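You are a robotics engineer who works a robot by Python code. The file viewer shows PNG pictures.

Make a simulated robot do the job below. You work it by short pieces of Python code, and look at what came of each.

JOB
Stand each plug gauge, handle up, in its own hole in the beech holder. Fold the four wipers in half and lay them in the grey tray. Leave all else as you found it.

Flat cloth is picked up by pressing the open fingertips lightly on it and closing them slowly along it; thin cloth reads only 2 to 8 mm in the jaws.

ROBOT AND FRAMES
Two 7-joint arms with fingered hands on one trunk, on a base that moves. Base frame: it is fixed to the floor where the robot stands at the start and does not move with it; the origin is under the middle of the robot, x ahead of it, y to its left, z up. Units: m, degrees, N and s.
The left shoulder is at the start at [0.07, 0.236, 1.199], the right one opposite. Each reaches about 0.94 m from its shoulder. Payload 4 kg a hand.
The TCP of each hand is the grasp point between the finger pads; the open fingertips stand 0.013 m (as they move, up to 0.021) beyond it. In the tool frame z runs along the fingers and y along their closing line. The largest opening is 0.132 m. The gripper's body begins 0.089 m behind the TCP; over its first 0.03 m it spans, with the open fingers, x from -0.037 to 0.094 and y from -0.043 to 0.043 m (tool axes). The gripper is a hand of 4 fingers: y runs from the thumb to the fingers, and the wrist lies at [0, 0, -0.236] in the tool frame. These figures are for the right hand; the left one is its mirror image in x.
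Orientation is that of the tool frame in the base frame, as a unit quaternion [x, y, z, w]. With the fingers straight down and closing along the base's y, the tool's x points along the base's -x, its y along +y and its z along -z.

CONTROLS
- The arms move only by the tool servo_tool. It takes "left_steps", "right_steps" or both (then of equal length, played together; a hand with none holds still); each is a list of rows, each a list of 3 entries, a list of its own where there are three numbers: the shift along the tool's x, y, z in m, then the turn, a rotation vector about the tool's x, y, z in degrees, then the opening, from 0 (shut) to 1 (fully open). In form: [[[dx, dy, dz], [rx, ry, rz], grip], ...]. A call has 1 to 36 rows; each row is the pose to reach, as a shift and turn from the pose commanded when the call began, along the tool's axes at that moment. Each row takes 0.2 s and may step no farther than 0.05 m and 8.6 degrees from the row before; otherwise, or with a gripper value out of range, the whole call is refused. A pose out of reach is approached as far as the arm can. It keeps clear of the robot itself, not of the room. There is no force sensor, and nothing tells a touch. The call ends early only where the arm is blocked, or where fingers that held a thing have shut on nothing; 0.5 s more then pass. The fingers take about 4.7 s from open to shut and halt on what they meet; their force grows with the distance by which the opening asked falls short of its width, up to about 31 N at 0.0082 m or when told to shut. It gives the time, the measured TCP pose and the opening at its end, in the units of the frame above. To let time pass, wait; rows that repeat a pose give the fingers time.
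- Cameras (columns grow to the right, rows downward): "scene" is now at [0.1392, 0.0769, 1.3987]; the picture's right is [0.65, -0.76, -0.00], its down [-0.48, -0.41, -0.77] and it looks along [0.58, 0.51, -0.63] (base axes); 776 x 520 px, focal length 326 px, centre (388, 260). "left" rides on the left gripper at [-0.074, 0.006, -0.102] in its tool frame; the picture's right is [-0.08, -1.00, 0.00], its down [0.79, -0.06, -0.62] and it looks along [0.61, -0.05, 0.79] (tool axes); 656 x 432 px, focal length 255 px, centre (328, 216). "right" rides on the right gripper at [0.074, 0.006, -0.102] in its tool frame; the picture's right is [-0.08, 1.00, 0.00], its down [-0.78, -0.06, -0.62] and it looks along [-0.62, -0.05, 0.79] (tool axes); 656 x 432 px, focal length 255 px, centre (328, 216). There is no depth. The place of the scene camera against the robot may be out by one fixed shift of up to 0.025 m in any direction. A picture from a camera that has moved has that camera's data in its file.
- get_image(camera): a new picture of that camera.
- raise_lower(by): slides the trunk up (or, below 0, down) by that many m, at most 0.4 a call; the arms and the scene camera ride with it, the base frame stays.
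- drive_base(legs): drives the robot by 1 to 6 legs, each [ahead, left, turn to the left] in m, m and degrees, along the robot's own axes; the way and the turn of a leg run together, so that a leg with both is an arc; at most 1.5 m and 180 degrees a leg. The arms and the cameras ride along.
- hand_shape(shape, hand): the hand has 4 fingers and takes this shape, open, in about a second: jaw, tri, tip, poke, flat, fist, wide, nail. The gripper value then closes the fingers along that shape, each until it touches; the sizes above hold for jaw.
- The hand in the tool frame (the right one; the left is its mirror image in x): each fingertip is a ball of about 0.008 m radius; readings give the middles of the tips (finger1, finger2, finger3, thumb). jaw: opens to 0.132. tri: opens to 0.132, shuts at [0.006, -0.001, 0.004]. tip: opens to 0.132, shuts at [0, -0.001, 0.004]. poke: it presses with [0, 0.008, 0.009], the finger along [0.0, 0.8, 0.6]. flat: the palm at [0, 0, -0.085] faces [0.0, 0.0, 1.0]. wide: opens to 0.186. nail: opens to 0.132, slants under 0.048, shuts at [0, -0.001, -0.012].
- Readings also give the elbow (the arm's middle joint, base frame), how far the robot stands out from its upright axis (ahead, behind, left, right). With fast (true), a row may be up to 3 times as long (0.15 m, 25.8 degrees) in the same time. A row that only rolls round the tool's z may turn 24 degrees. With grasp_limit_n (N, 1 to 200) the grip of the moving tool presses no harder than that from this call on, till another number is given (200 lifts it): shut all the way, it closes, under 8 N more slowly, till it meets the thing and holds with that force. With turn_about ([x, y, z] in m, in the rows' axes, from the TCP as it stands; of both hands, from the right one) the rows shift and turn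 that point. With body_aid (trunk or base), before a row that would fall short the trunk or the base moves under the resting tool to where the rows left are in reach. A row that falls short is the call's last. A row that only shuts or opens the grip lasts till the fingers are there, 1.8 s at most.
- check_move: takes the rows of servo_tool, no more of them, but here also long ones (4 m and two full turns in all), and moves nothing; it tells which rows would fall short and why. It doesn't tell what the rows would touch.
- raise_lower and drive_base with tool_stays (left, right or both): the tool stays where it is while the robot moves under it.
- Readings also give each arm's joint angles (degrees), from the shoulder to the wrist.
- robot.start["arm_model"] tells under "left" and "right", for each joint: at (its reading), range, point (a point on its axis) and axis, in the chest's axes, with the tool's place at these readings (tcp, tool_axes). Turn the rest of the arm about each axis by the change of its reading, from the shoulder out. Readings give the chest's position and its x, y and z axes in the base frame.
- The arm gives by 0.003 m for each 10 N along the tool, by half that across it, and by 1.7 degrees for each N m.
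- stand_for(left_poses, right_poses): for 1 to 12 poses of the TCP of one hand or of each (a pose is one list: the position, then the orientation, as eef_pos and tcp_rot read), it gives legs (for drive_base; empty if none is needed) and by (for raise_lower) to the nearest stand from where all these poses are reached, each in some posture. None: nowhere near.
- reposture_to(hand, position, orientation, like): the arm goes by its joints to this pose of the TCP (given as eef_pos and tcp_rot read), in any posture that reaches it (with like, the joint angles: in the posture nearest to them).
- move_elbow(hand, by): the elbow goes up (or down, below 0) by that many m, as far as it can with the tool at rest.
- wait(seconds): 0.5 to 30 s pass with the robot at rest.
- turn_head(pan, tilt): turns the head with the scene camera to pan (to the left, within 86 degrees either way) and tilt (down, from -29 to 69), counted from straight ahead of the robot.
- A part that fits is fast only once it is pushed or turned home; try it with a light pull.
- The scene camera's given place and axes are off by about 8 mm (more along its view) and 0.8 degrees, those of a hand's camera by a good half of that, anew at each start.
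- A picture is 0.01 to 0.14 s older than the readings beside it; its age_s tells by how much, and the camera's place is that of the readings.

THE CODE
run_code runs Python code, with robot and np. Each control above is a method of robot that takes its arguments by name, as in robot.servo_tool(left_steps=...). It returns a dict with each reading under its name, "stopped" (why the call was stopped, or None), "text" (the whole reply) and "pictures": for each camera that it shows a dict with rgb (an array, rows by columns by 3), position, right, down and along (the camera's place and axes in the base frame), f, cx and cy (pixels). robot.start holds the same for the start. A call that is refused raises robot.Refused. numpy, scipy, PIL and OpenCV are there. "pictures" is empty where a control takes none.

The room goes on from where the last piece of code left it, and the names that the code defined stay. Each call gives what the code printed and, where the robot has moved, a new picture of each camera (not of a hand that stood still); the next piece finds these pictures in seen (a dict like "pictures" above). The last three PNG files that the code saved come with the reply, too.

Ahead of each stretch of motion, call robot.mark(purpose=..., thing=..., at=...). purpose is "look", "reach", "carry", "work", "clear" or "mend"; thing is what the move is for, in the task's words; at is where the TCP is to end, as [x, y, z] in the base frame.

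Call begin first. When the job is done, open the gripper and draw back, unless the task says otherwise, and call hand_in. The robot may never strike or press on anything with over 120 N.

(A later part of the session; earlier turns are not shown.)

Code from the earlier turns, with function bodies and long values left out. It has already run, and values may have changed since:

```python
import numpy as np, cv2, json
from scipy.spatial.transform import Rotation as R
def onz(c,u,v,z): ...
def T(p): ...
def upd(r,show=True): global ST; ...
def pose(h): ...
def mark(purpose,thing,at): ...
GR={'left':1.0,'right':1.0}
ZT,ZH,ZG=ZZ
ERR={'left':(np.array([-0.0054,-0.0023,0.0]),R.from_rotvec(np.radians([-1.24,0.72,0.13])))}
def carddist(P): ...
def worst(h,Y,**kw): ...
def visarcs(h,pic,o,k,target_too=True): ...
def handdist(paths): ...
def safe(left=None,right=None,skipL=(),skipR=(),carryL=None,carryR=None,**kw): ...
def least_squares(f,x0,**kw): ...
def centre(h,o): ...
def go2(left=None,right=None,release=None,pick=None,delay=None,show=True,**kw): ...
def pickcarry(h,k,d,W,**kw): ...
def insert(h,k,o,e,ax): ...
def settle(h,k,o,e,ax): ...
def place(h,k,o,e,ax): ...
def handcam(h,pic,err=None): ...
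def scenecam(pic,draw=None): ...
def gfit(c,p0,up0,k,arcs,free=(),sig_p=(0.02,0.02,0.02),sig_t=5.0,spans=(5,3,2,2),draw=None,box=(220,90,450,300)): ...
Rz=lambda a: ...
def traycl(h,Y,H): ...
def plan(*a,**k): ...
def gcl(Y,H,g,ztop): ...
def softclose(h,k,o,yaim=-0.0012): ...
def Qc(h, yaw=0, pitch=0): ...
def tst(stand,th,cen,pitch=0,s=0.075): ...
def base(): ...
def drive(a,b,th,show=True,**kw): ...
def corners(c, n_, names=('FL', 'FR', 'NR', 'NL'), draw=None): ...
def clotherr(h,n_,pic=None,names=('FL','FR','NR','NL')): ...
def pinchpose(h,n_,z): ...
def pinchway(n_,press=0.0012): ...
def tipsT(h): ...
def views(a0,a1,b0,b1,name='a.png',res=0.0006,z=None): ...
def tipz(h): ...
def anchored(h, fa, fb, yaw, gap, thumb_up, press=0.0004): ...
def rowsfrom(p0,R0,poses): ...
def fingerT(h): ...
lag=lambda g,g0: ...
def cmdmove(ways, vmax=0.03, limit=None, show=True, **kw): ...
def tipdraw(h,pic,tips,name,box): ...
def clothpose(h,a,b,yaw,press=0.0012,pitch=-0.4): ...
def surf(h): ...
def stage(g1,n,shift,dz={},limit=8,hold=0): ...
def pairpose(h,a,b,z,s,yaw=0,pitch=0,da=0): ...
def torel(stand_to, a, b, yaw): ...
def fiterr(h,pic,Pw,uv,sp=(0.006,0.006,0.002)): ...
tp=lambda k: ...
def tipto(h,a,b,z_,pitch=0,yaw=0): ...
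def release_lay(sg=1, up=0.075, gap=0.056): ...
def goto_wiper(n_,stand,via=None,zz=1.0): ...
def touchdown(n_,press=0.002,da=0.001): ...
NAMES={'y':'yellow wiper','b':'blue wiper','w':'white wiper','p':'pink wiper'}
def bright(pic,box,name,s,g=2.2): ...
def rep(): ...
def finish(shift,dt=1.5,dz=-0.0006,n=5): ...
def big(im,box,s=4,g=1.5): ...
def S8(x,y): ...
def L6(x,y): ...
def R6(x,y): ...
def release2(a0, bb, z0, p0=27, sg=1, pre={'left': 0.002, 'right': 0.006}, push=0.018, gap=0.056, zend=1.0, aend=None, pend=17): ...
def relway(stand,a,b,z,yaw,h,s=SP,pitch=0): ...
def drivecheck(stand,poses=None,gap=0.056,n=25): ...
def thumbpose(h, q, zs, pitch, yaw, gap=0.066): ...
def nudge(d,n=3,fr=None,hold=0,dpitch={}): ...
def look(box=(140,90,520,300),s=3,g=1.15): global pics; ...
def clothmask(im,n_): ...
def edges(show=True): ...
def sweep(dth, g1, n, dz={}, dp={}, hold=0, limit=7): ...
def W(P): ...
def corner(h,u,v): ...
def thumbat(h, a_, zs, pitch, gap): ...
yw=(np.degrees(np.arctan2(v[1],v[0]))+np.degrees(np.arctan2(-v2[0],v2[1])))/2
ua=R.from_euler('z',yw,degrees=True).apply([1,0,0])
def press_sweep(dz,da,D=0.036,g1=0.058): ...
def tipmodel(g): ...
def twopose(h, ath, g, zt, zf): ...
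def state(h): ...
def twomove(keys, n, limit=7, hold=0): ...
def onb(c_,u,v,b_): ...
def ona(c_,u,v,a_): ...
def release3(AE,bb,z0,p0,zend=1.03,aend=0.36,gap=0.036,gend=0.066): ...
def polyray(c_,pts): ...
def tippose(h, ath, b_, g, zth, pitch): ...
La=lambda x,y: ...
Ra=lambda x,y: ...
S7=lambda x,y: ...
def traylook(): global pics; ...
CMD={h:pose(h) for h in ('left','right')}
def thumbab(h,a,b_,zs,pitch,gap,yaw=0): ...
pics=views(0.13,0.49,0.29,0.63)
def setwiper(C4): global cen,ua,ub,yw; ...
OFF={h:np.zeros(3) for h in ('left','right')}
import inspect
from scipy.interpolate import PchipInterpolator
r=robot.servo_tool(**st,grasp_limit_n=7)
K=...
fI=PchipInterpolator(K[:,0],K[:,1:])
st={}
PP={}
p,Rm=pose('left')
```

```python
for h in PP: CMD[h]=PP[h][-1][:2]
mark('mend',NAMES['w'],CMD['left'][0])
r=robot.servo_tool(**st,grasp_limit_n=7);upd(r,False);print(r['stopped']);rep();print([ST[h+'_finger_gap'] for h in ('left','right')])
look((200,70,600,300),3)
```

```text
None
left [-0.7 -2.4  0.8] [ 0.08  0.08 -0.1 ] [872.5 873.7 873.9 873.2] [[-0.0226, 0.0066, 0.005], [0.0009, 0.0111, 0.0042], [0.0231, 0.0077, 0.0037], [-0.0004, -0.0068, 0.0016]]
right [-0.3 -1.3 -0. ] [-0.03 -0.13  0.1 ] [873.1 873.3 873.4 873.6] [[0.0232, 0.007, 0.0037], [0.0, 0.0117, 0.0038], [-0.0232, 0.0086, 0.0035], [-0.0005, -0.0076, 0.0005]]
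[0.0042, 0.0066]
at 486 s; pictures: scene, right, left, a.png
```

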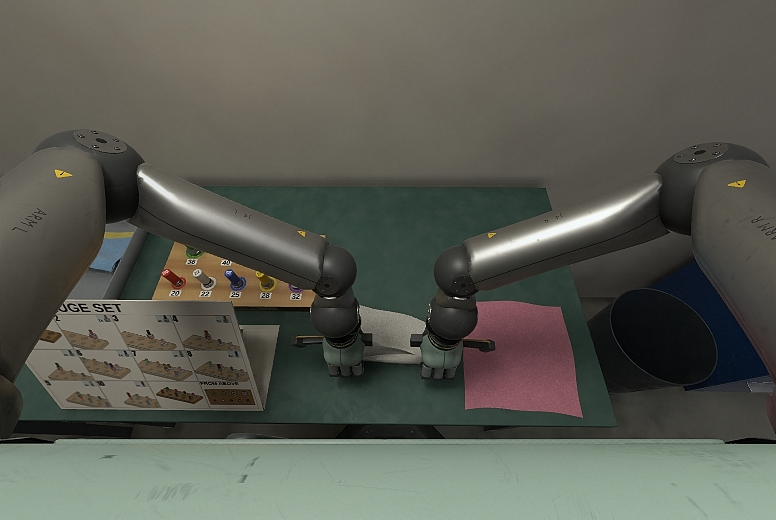

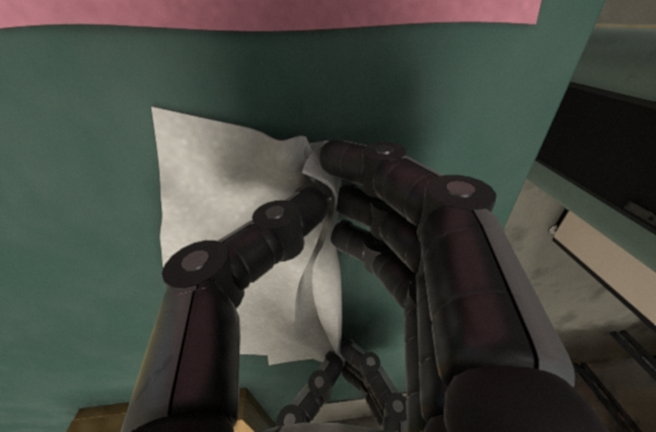

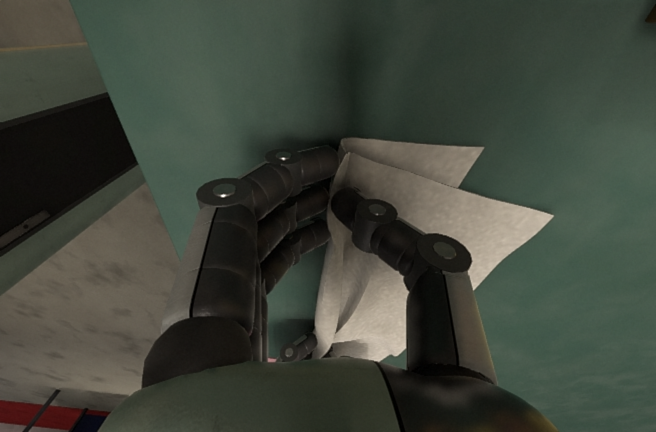

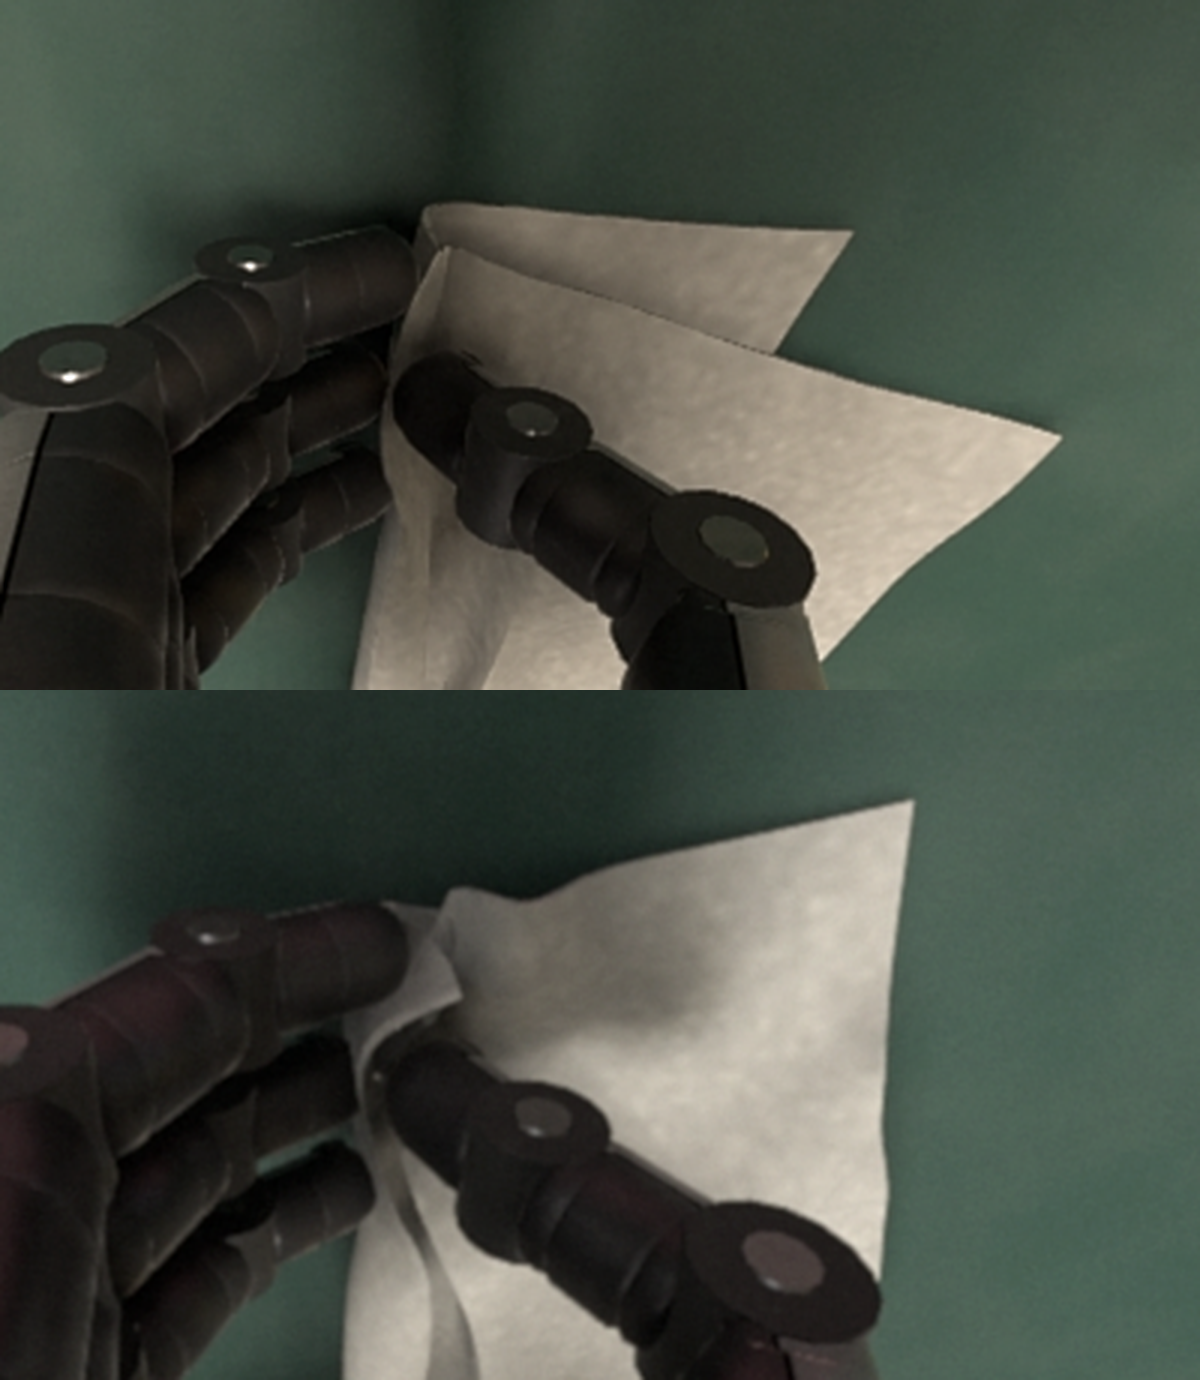

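```python
cl=handcam('left',pics['left']);cr=handcam('right',pics['right'])
def onT(c,u,v,z=ZT+0.002): return T(onz(c,u,v,z)).round(4)
print('FL',onT(cl,553.5,215.7),'NL',onT(cl,484,147),'FR',onT(cr,151.5,106.7))
print('far edge L',[onT(cl,u,v) for u,v in ((530,237),(500,263),(475,290),(400,355))])
print('far edge R',[onT(cr,u,v) for u,v in ((158,160),(161,215),(160,230),(163,260),(240,353))],'NL from right',onT(cr,270,365))
print(fingerT('left'),fingerT('right'))
v=views(0.08,0.36,0.28,0.64)
```

```text
FL [0.2618 0.5448 0.8638] NL [0.2035 0.5833 0.8638] FR [0.1938 0.3215 0.8638]
far edge L [array([0.2573, 0.5268, 0.8638]), array([0.25  , 0.5008, 0.8638]), array([0.2454, 0.4687, 0.8638]), array([0.2136, 0.3496, 0.8638])]
far edge R [array([0.2028, 0.3449, 0.8638]), array([0.2169, 0.3765, 0.8638]), array([0.2225, 0.3867, 0.8638]), array([0.2324, 0.4107, 0.8638]), array([0.2233, 0.5437, 0.8638])] NL from right [0.2019 0.5768 0.8638]
[[0.1224 0.5752 0.8808]
 [0.1175 0.5518 0.8819]
 [0.1205 0.5295 0.8821]
 [0.1356 0.5527 0.8831]] [[0.1183 0.3465 0.88  ]
 [0.114  0.3698 0.8802]
 [0.1174 0.3929 0.8803]
 [0.1334 0.3699 0.8822]]
at 486 s; pictures: a.png
```

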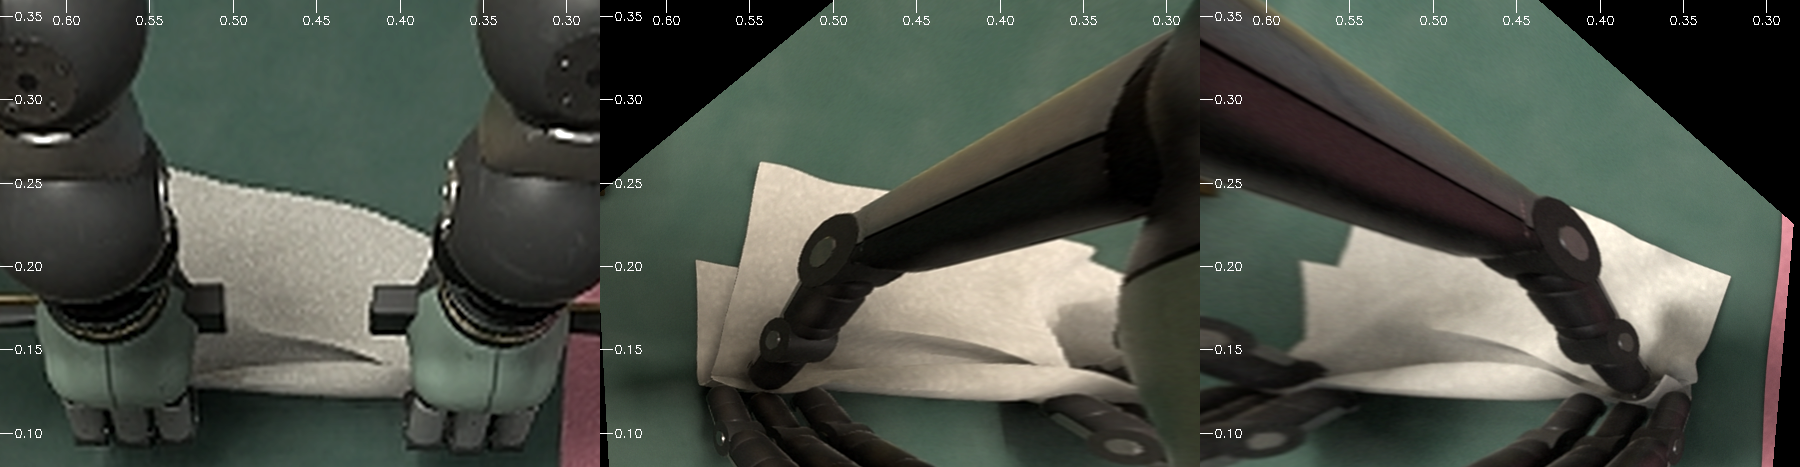

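```python
def thp(h,a,b,zs,pitch=-10,yaw=0,g=0.10):
    f_,t_=tipmodel(g);Rt=Qc(h,yaw,pitch);pt=np.array([a,b,(zs+9.5)/1000+ERR[h][0][2]])-Rt.apply(t_)
    return pt-ERR[h][0]-OFF[h],ERR[h][1].inv()*Rt,g/.132
def thumbnow(h):
    f_,t_=tipmodel(GR[h]*.132);p,Rm=CMD[h];th=p+OFF[h]+(ERR[h][1]*Rm).apply(t_);return th[0]+ERR[h][0][0],th[1]+ERR[h][0][1],th[2]*1000-9.5
Q0={'left':(0.246,0.531),'right':(0.221,0.412)}
st={};PP={}
for h in Q0:
    a0,b0,z0=thumbnow(h);a1,b1=Q0[h];P=[]
    K=np.array([[0,a0,b0,z0,0,yw,0.0],[2,a0+0.008,b0,z0+2,0,yw,0.018],[4,a0+0.018,b0,z0+12,-1,yw,0.034],[7,a0+0.04,b0+(b1-b0)*0.25,z0+24,-4,yw,0.058],[11,a1-0.012,b0+(b1-b0)*0.9,z0+16,-9,yw,0.088],[14,a1,b1,868,-10,yw,0.10]])
    fI=PchipInterpolator(K[:,0],K[:,1:])
    PP[h]=P=[thp(h,*fI(i)) for i in range(1,15)]
    st[h+'_steps']=rowsfrom(*CMD[h],P)
print(robot.check_move(**st)['text'][:200])
print(handdist({h:np.array([np.r_[p[0],p[1].as_quat()] for p in PP[h]]) for h in PP}))
```

```text
every row is in reach
left fingertips at the last pose, as now bent (base frame): [[0.533, 0.693, 0.889], [0.532, 0.669, 0.888], [0.538, 0.647, 0.888], [0.55, 0.671, 0.888]]
right fingertips at the la
[95. 95. 95. 95. 92. 86. 79. 69. 57. 46. 39. 36. 34. 33.]
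at 486 s; pictures: scene
```

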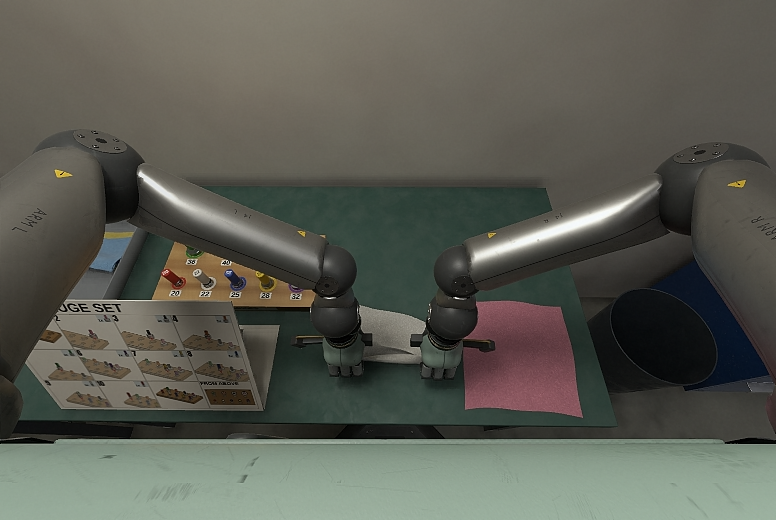

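```python
Q0={'left':(0.247,0.534),'right':(0.218,0.402)}
st={};PP={}
for h in Q0:
    a0,b0,z0=thumbnow(h);a1,b1=Q0[h];P=[]
    K=np.array([[0,a0,b0,z0,0,yw,0.0],[2,a0+0.008,b0,z0+2,0,yw,0.018],[4,a0+0.018,b0,z0+12,-1,yw,0.034],[7,a0+0.04,b0+(b1-b0)*0.25,z0+24,-4,yw,0.058],[11,a1-0.012,b0+(b1-b0)*0.9,z0+16,-9,yw,0.088],[14,a1,b1,870,-10,yw,0.10]])
    fI=PchipInterpolator(K[:,0],K[:,1:])
    PP[h]=P=[thp(h,*fI(i)) for i in range(1,15)]
    st[h+'_steps']=rowsfrom(*CMD[h],P);CMD[h]=P[-1][:2];GR[h]=P[-1][2]
mark('mend',NAMES['w'],CMD['left'][0])
r=robot.servo_tool(**st);upd(r,False);print(r['stopped']);rep();print([ST[h+'_finger_gap'] for h in ('left','right')])
look((140,70,560,300),3);print(fingerT('left')[3],fingerT('right')[3])
```

```text
None
left [-1.  -2.3  0.6] [ 0.11  0.03 -0.05] [887.8 888.  886.7 873. ] [[-0.0238, 0.0394, 0.0053], [-0.0001, 0.0391, 0.005], [0.0236, 0.0388, 0.0062], [0.0001, -0.0397, 0.0046]]
right [-0.4 -0.9 -0.2] [-0.05  0.08  0.12] [887.2 887.2 886.5 873.1] [[0.023, 0.0391, 0.006], [0.0002, 0.0389, 0.0059], [-0.0229, 0.0392, 0.0066], [0.0002, -0.04, 0.0045]]
[0.0606, 0.0602]
[0.2264 0.532  0.8829] [0.1983 0.4013 0.8817]
at 490 s; pictures: scene, right, left, a.png
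```

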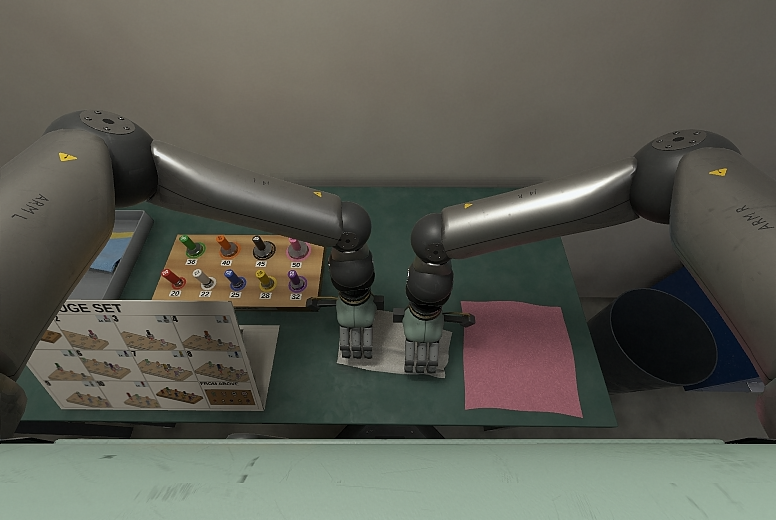

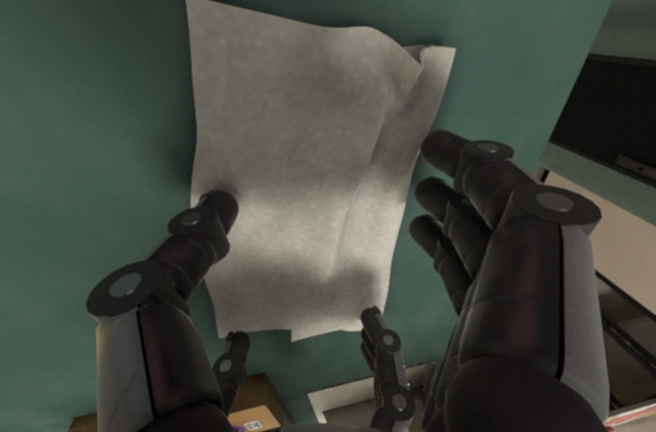

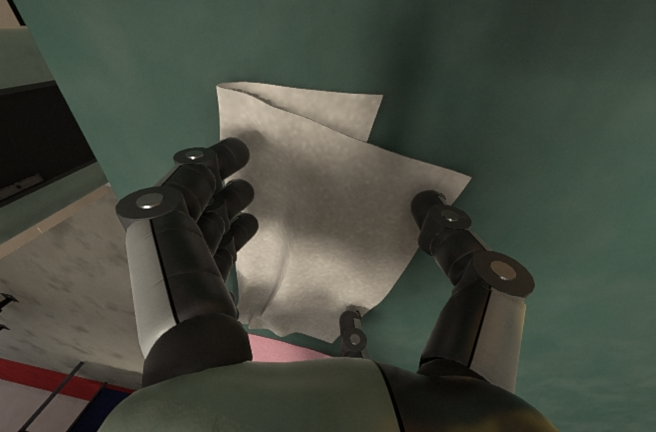

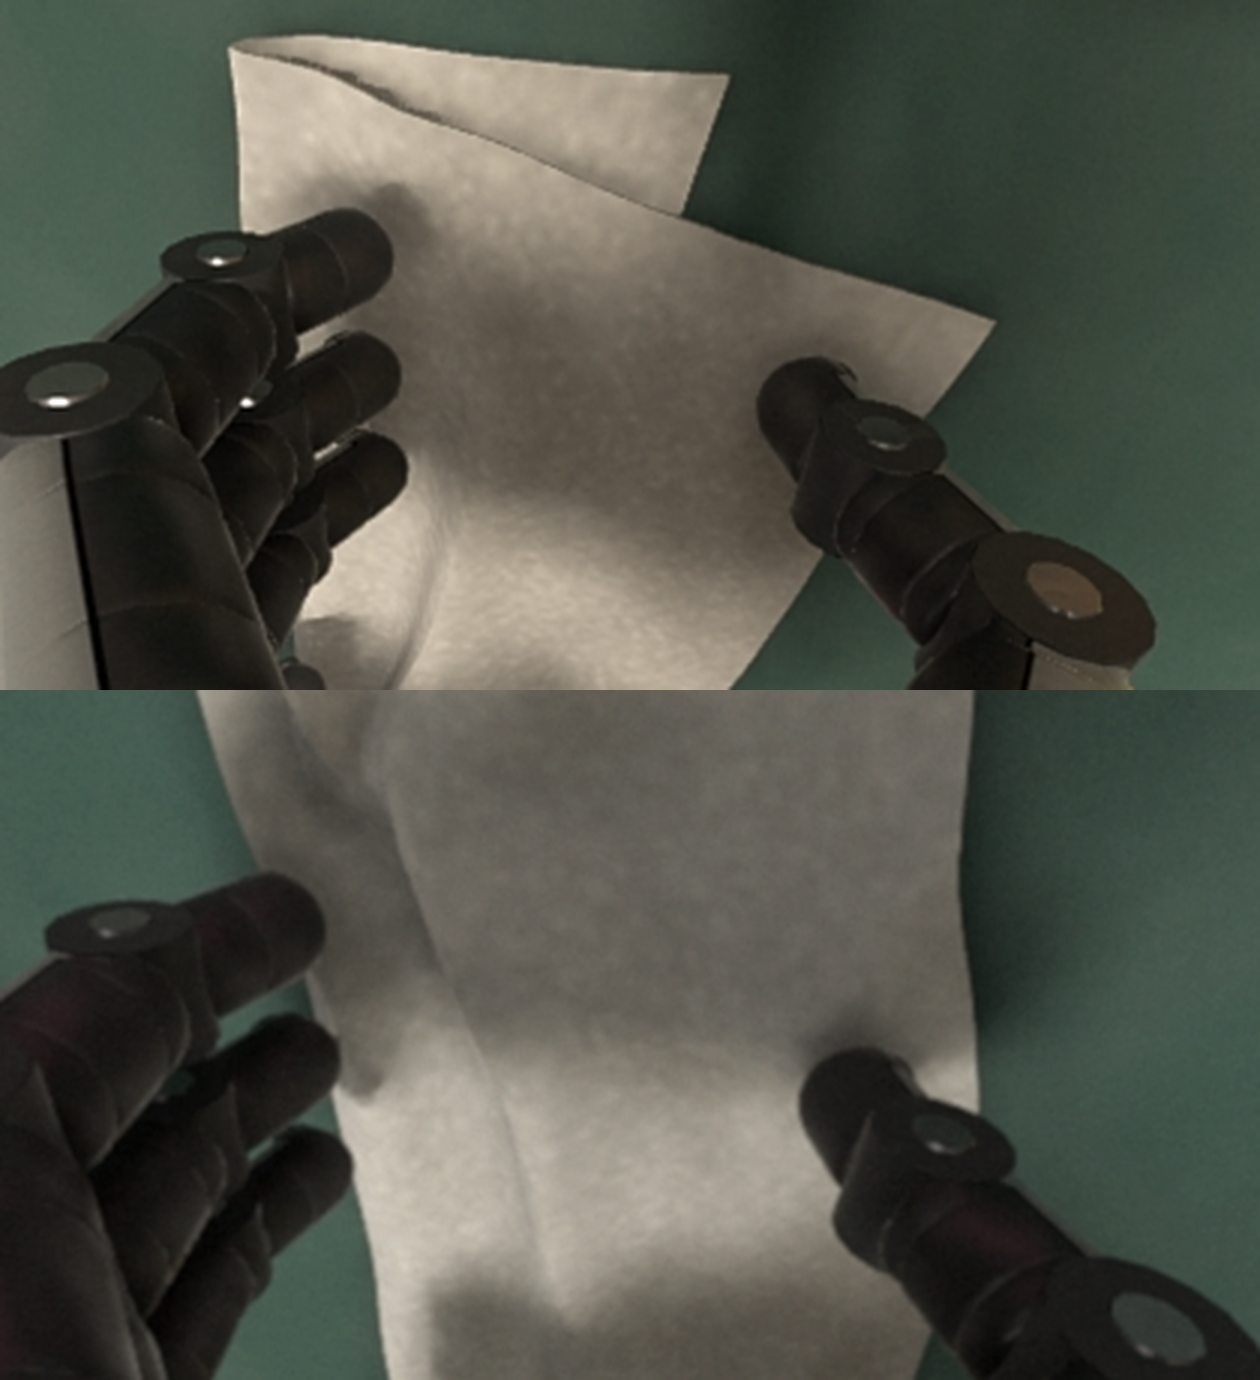

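```python
r=robot.get_image(camera='left');print([k for k in r.keys()]);upd(r,False)
print([ST[h+'_finger_gap'] for h in ('left','right')],fingerT('left')[3],fingerT('right')[3]);rep()
v=views(0.08,0.32,0.28,0.62)
```

```text
['stopped', 'text', 'taken', 'pictures']
Traceback (most recent call last):
  File "code233", line 2, in <module>
    print([ST[h+'_finger_gap'] for h in ('left','right')],fingerT('left')[3],fingerT('right')[3]);rep()
           ~~^^^^^^^^^^^^^^^^^
KeyError: 'left_finger_gap'
at 490 s; pictures: none, as the robot has not moved
```

```python
r=robot.wait(seconds=0.5);upd(r,False)
print([ST[h+'_finger_gap'] for h in ('left','right')],fingerT('left')[3],fingerT('right')[3]);rep()
v=views(0.08,0.32,0.28,0.62)
```

```text
[0.1002, 0.0978] [0.2469 0.5317 0.8801] [0.2177 0.4017 0.8788]
left [-0.9 -2.   0.8] [ 0.11  0.03 -0.05] [890.3 890.2 890.5 870.2] [[-0.0226, 0.0572, 0.0061], [-0.0003, 0.0568, 0.0061], [0.0227, 0.0581, 0.006], [0.0003, -0.0603, 0.004]]
right [-0.3 -1.   0. ] [ 0.03 -0.01  0.11] [891.2 892.2 891.6 870.2] [[0.0234, 0.0574, 0.0052], [0.0004, 0.0579, 0.0043], [-0.0228, 0.0582, 0.005], [-0.0006, -0.0595, 0.0042]]
at 491 s; pictures: scene, right, left, a.png
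```

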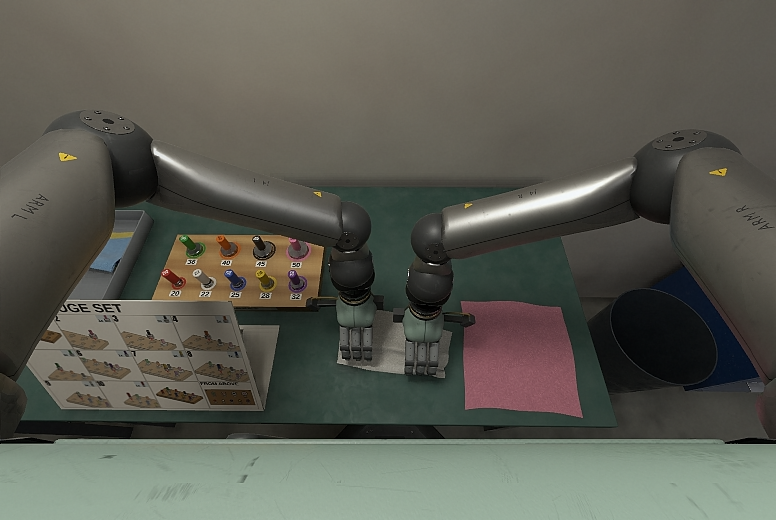

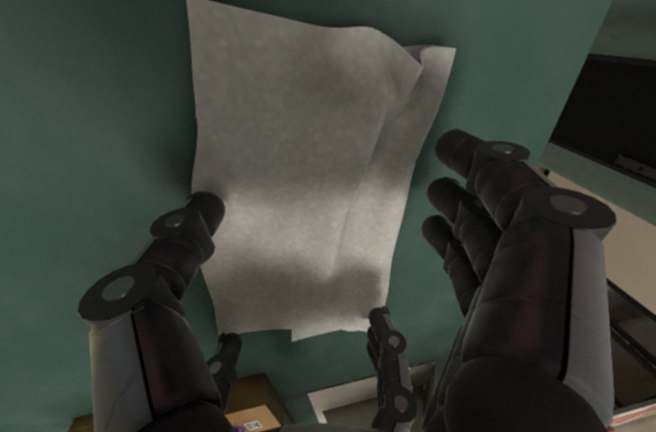

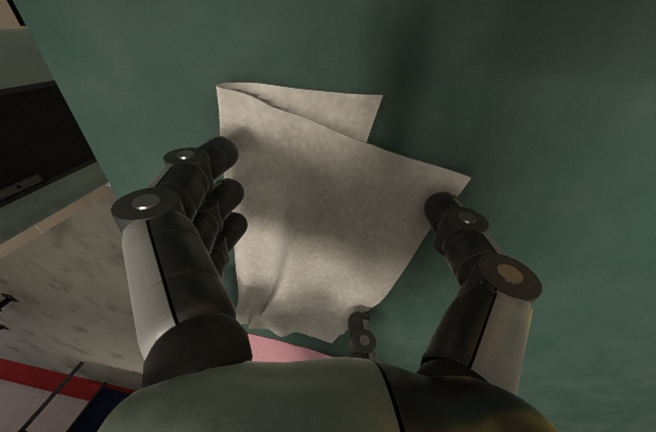

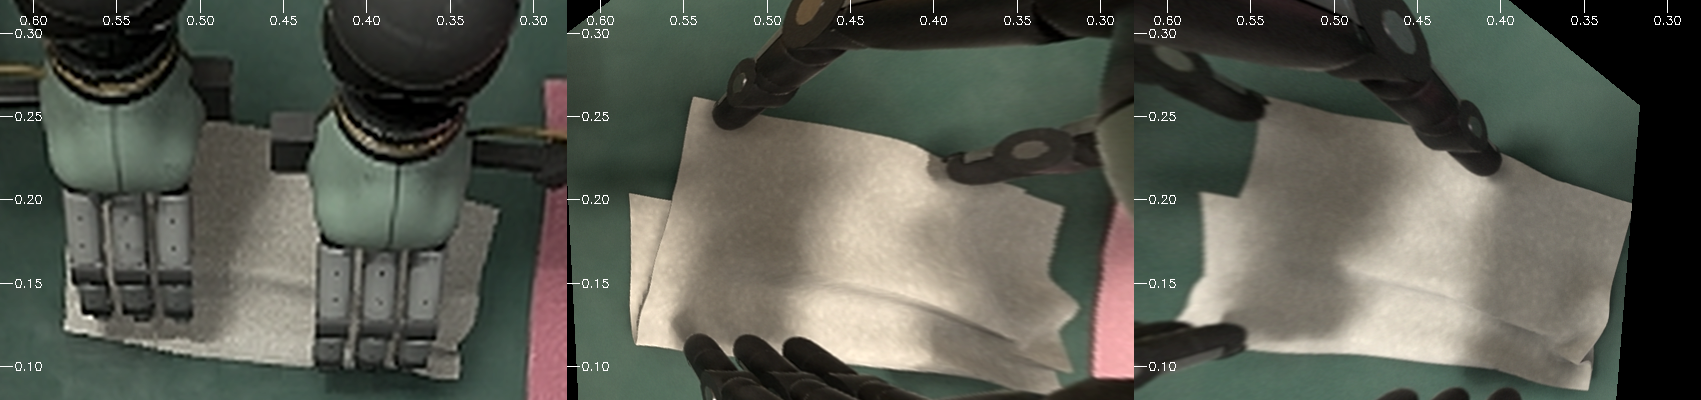

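```python
def thmove(keys,n,limit=12,pitch=-10,g=0.10):
    st={}
    for h in keys:
        k0=np.array(thumbnow(h));P=[]
        for k1,m in zip(keys[h],n):
            k1=np.array(k1,float)
            for f in np.linspace(0,1,m+1)[1:]: P.append(thp(h,*(k0+(k1-k0)*f),pitch,yw,g))
            k0=k1
        st[h+'_steps']=rowsfrom(*CMD[h],P);CMD[h]=P[-1][:2];GR[h]=P[-1][2]
    r=robot.servo_tool(**st,grasp_limit_n=limit);upd(r,False)
    if r['stopped']:
        print('STOPPED',r['stopped'])
        for h in keys: CMD[h]=pose(h)
    rep();print([ST[h+'_finger_gap'] for h in ('left','right')]);return r
mark('mend',NAMES['w'],thp('left',0.30,0.536,861.5)[0])
r=thmove({'left':[(0.246,0.533,863.5),(0.246,0.533,861.6),(0.30,0.536,861.5)],'right':[(0.217,0.402,863.5),(0.217,0.402,861.2),(0.282,0.402,861.0)]},[2,2,7])
v=views(0.08,0.34,0.28,0.62)
```

```text
left [-0.9 -2.1  1.4] [ 0.18 -0.06 -0.06] [882.3 882.2 882.5 862.5] [[-0.0226, 0.0572, 0.0061], [-0.0003, 0.0568, 0.0061], [0.0227, 0.0581, 0.006], [0.0001, -0.06, 0.0039]]
right [-0.8 -1.5  0.8] [-0.07 -0.25  0.12] [882.8 883.8 883.1 863.7] [[0.0234, 0.0574, 0.0052], [0.0004, 0.0579, 0.0043], [-0.0228, 0.0582, 0.005], [0.0001, -0.0592, 0.0028]]
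[0.1006, 0.0994]
at 494 s; pictures: scene, right, left, a.png
```

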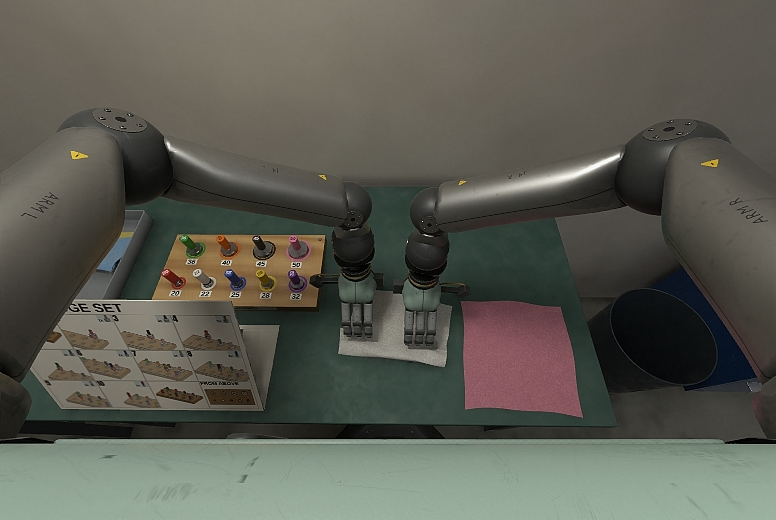

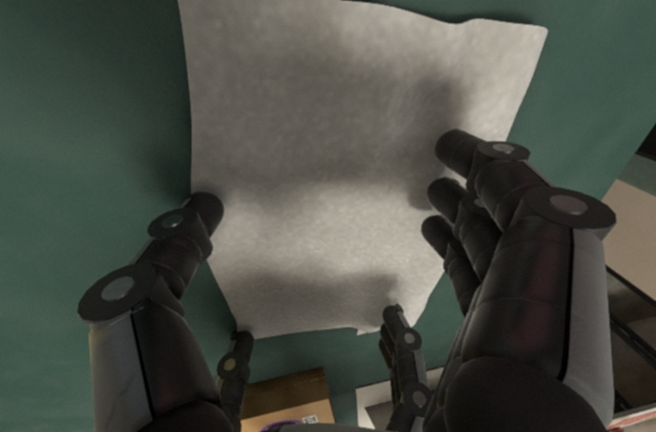

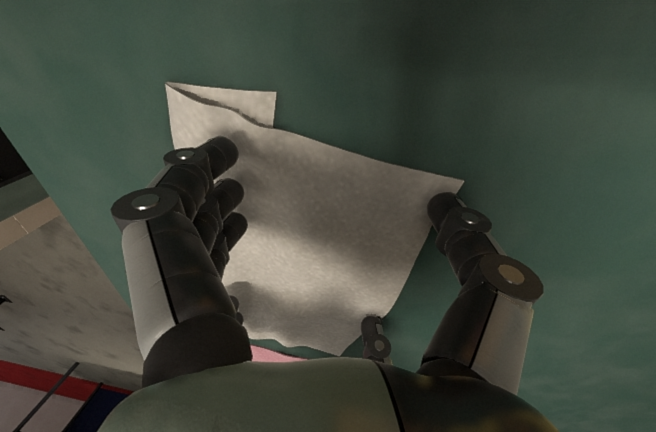

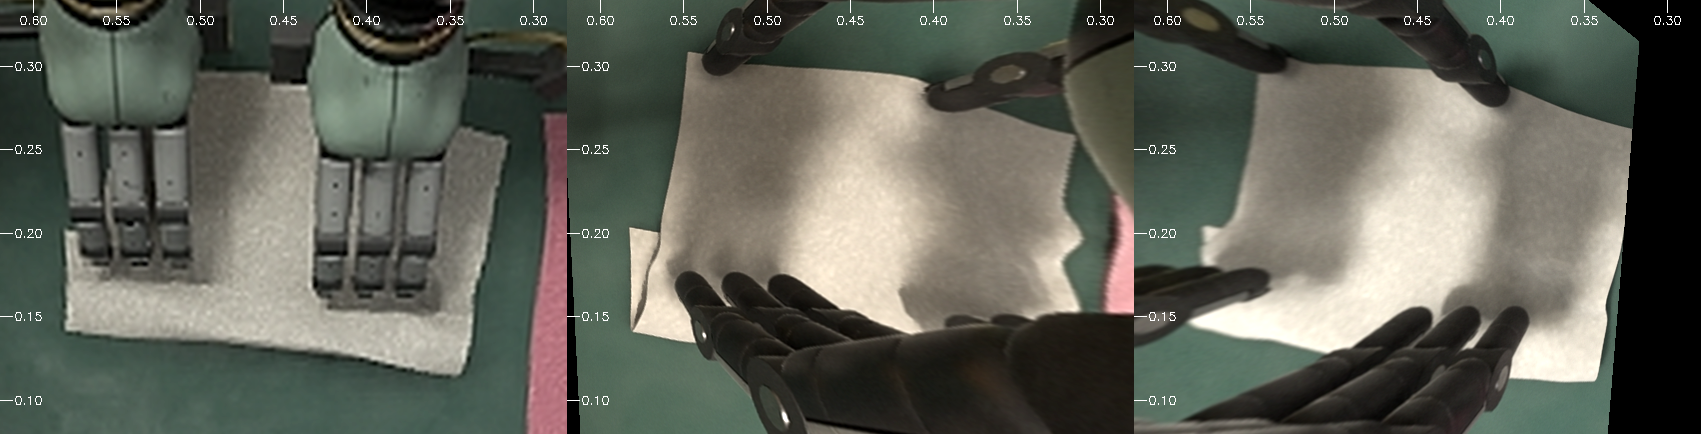

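```python
mark('mend',NAMES['w'],thp('left',0.43,0.555,861.5)[0])
r=thmove({'left':[(0.297,0.535,868),(0.284,0.528,868),(0.282,0.527,863.5),(0.282,0.527,861.5),(0.36,0.545,861.4),(0.425,0.555,861.3)],
          'right':[(0.277,0.396,868),(0.250,0.355,868),(0.246,0.350,863.5),(0.246,0.350,861.1),(0.35,0.363,861.0),(0.425,0.371,861.0)]},[1,3,1,2,8,7])
v=views(0.12,0.48,0.28,0.62)
```

```text
left [-0.7 -3.2  2.5] [ 0.09 -0.29  0.11] [883.  882.9 883.1 864.9] [[-0.0226, 0.0572, 0.0061], [-0.0003, 0.0568, 0.0061], [0.0227, 0.0581, 0.006], [0.0002, -0.06, 0.0026]]
right [-0.2 -0.7  1.1] [ 0.24 -0.28  0.  ] [883.  884.  883.5 862.5] [[0.0234, 0.0574, 0.0052], [0.0004, 0.0579, 0.0043], [-0.0228, 0.0582, 0.005], [0.0004, -0.0599, 0.0042]]
[0.101, 0.0995]
at 499 s; pictures: scene, right, left, a.png
```

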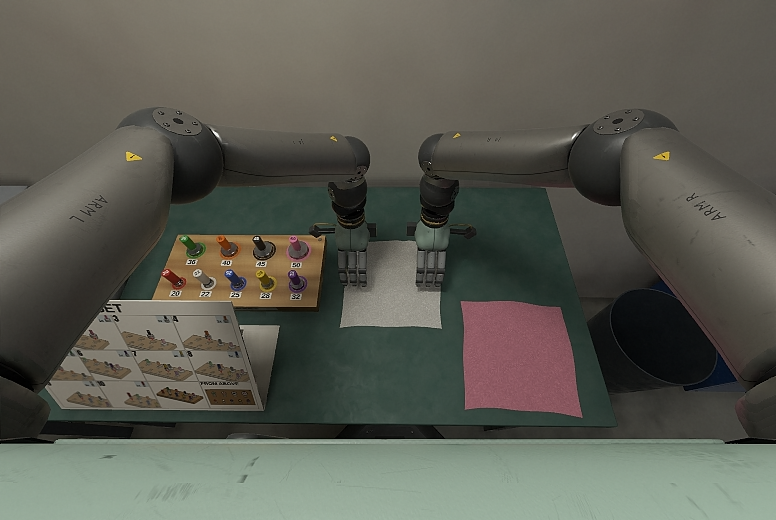

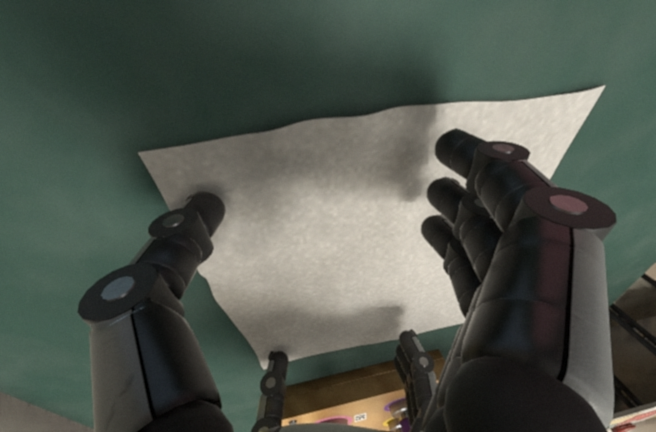

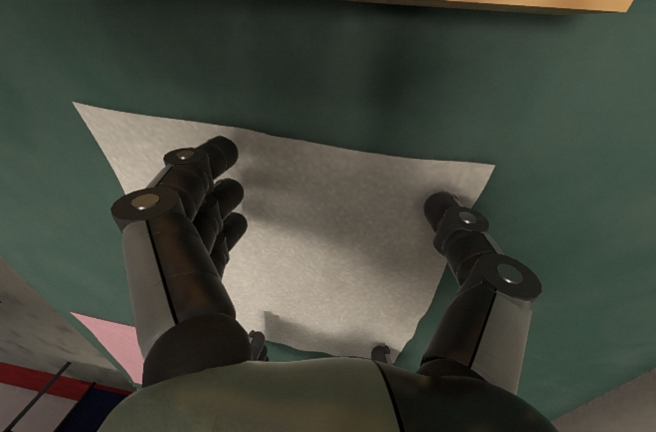

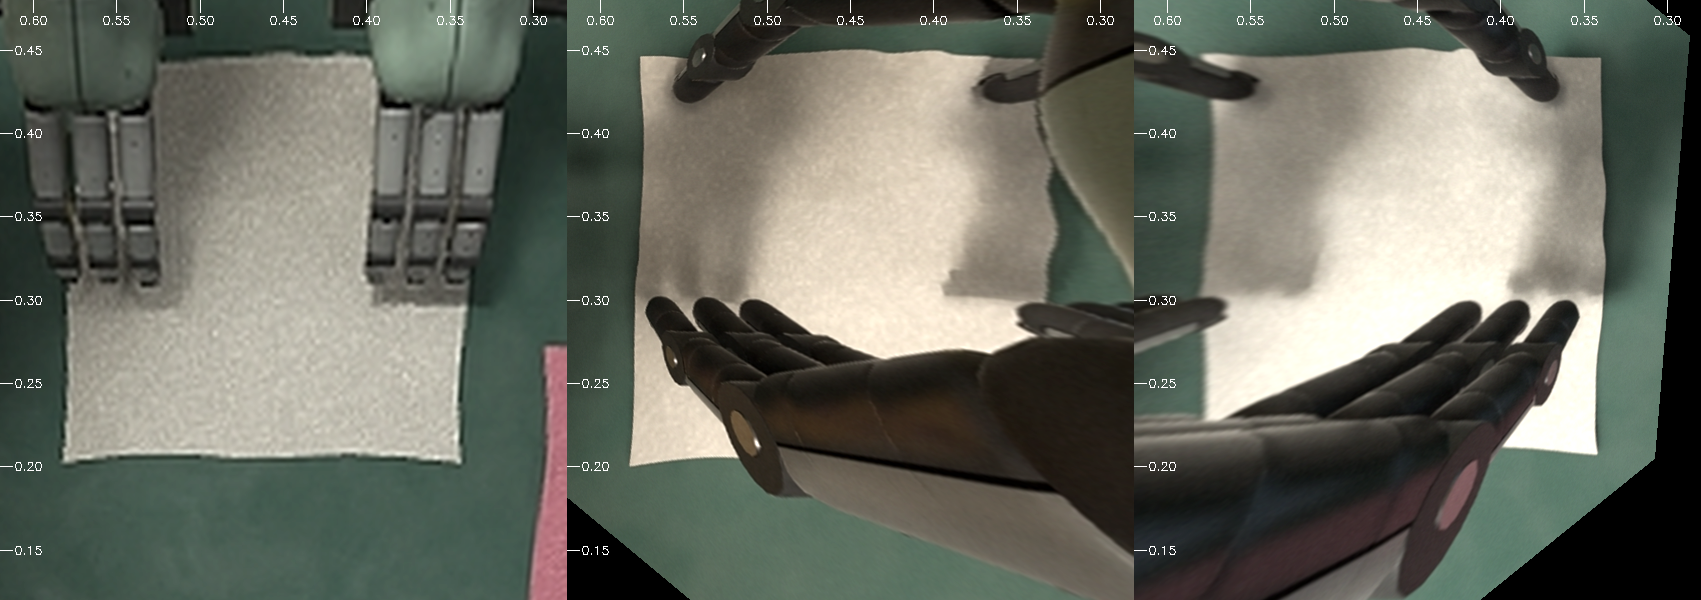

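```python
pics=v;cl=handcam('left',v['left']);cr=handcam('right',v['right'])
C4=[onT(cl,72.5,101.5,ZT+0.001),onT(cl,495,165,ZT+0.001),onT(cr,138,152.5,ZT+0.001),onT(cr,605.5,85,ZT+0.001)]
print(np.array(C4))
```

```text
[[0.2009 0.583  0.8628]
 [0.4462 0.5764 0.8628]
 [0.4455 0.3402 0.8628]
 [0.2079 0.342  0.8628]]
at 499 s; pictures: none, as the robot has not moved
```

```python
setwiper(dict(zip(['NL','FL','FR','NR'],C4)))
st={};ZZ={'left':(862.2,864.2),'right':(861.3,863.1)}
G0=0.0485
for h in ('left','right'):
    a0,b0,z0=thumbnow(h);pe,Re,_=twopose(h,0.035,G0,*ZZ[h]);p0,R0=CMD[h];P=[]
    for f,up,g in ((0.0,0.005,0.10),(0.1,0.010,0.094),(0.28,0.012,0.088),(0.48,0.012,0.082),(0.68,0.011,0.076),(0.84,0.010,0.07),(0.94,0.009,0.064),(1,0.008,0.058),(1,0.006,0.053),(1,0.004,G0),(1,0.002,G0),(1,0.0005,G0),(1,0,G0)):
        P.append((p0+(pe-p0)*f+[0,0,up],R.from_rotvec((Re*R0.inv()).as_rotvec()*f)*R0,g/.132))
    print([round((p+(ERR[h][1]*Rm).apply(tipmodel(g*.132)[1]))[2]*1000-9.5,1) for p,Rm,g in P])
    st[h+'_steps']=rowsfrom(p0,R0,P);CMD[h]=P[-1][:2];GR[h]=P[-1][2]
mark('reach',NAMES['w'],CMD['left'][0])
r=robot.servo_tool(**st,grasp_limit_n=12);upd(r,False);print(r['stopped']);rep();print([ST[h+'_finger_gap'] for h in ('left','right')])
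look();edges()
```

```text
{'NL': array([0.2009, 0.583 , 0.8628]), 'FL': array([0.4462, 0.5764, 0.8628]), 'FR': array([0.4455, 0.3402, 0.8628]), 'NR': array([0.2079, 0.342 , 0.8628])} [0.3251 0.4604 0.8628] -0.12008928448282541
[np.float64(865.8), np.float64(871.2), np.float64(873.5), np.float64(873.6), np.float64(872.5), np.float64(871.3), np.float64(870.2), np.float64(869.1), np.float64(867.4), np.float64(865.7), np.float64(863.7), np.float64(862.2), np.float64(861.7)]
[np.float64(866.4), np.float64(871.8), np.float64(873.9), np.float64(873.9), np.float64(872.7), np.float64(871.4), np.float64(870.2), np.float64(869.1), np.float64(867.4), np.float64(865.7), np.float64(863.7), np.float64(862.2), np.float64(861.7)]
None
left [-1.  -2.4  1.3] [ 0.25 -0.01  0.06] [865.  864.2 864.7 864. ] [[-0.0231, 0.0304, 0.0049], [-0.0001, 0.0297, 0.0055], [0.0235, 0.0311, 0.005], [-0.0004, -0.0281, 0.0026]]
right [ 0.  -1.3  1. ] [ 0.2  -0.14  0.16] [864.1 864.2 863.7 863.2] [[0.0227, 0.0317, 0.005], [0.0001, 0.0315, 0.005], [-0.0223, 0.0317, 0.0056], [0.0003, -0.0329, 0.0031]]
[0.0438, 0.0478]
left near -117 far 122  take-up 2 | finger -29 thumb 28 | far-thumb 94 [[-117. -117. -117.]
 [ 122.  122.  122.]]
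right near -117 far 121  take-up 2 | finger -30 thumb 34 | far-thumb 87 [[-117. -117. -118.]
 [ 121.  121.  121.]]
at 502 s; pictures: scene, right, left, a.png
```

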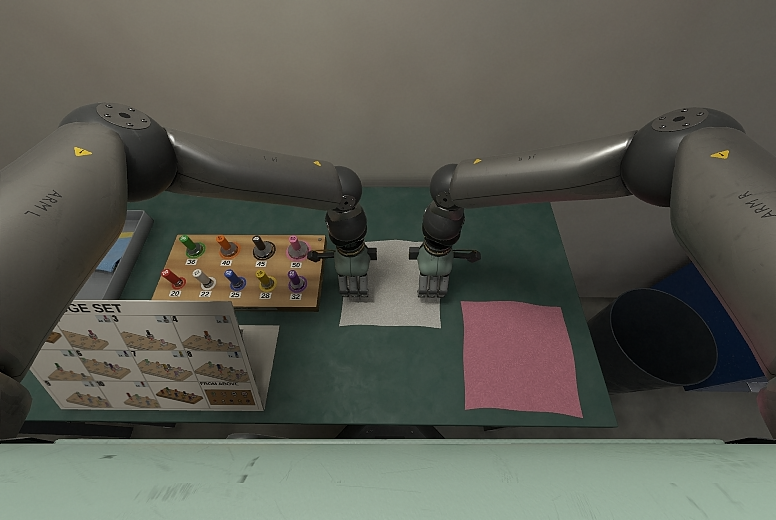

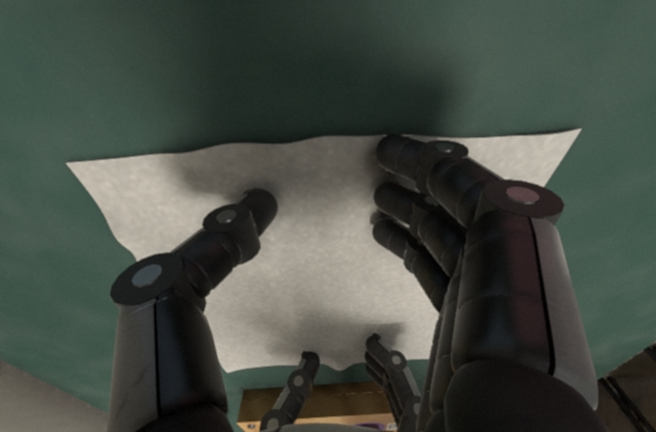

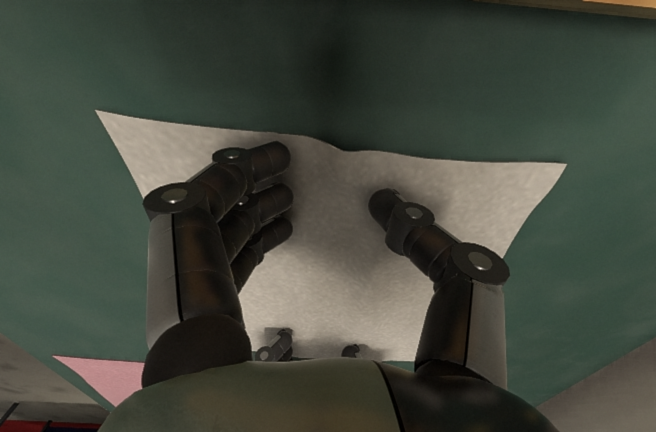

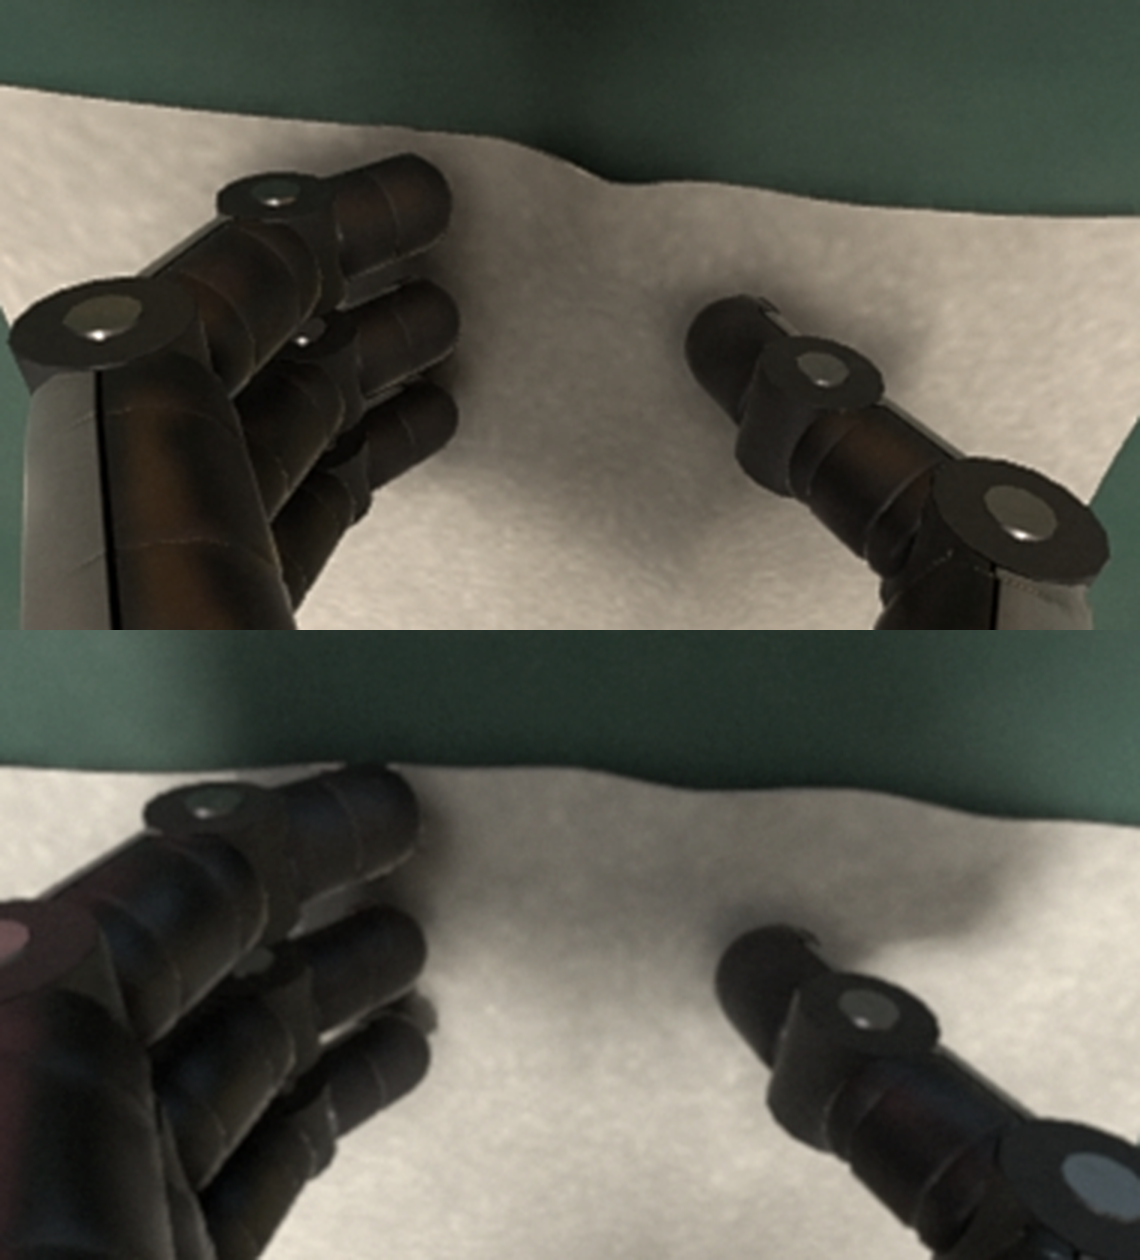

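```python
mark('work',NAMES['w'],twopose('left',0.014,0.027,862,864)[0])
r=twomove({'left':[(0.014,0.027,861.8,864.0)],'right':[(0.014,0.027,861.1,863.1)]},[7],limit=12,hold=0)
look();edges()
```

```text
left [-0.9 -2.2  1.5] [0.22 0.21 0.12] [865.9 865.4 865.4 864.5] [[-0.0232, 0.0182, 0.0035], [0.0004, 0.0181, 0.0039], [0.0233, 0.0182, 0.0038], [0.0003, -0.0139, 0.0012]]
right [ 0.3 -1.5  0.8] [0.17 0.   0.24] [864.8 864.4 865.4 864.1] [[0.0227, 0.0181, 0.0037], [-0.0004, 0.0172, 0.0041], [-0.0226, 0.018, 0.0032], [0.0002, -0.0144, 0.0011]]
[0.0218, 0.0218]
left near -117 far 99  take-up 25 | finger -28 thumb 4 | far-thumb 94 [[-116. -117. -117.]
 [  99.   99.   98.]]
right near -114 far 96  take-up 31 | finger -26 thumb 6 | far-thumb 90 [[-113. -114. -114.]
 [  96.   96.   96.]]
at 504 s; pictures: scene, right, left, a.png
```

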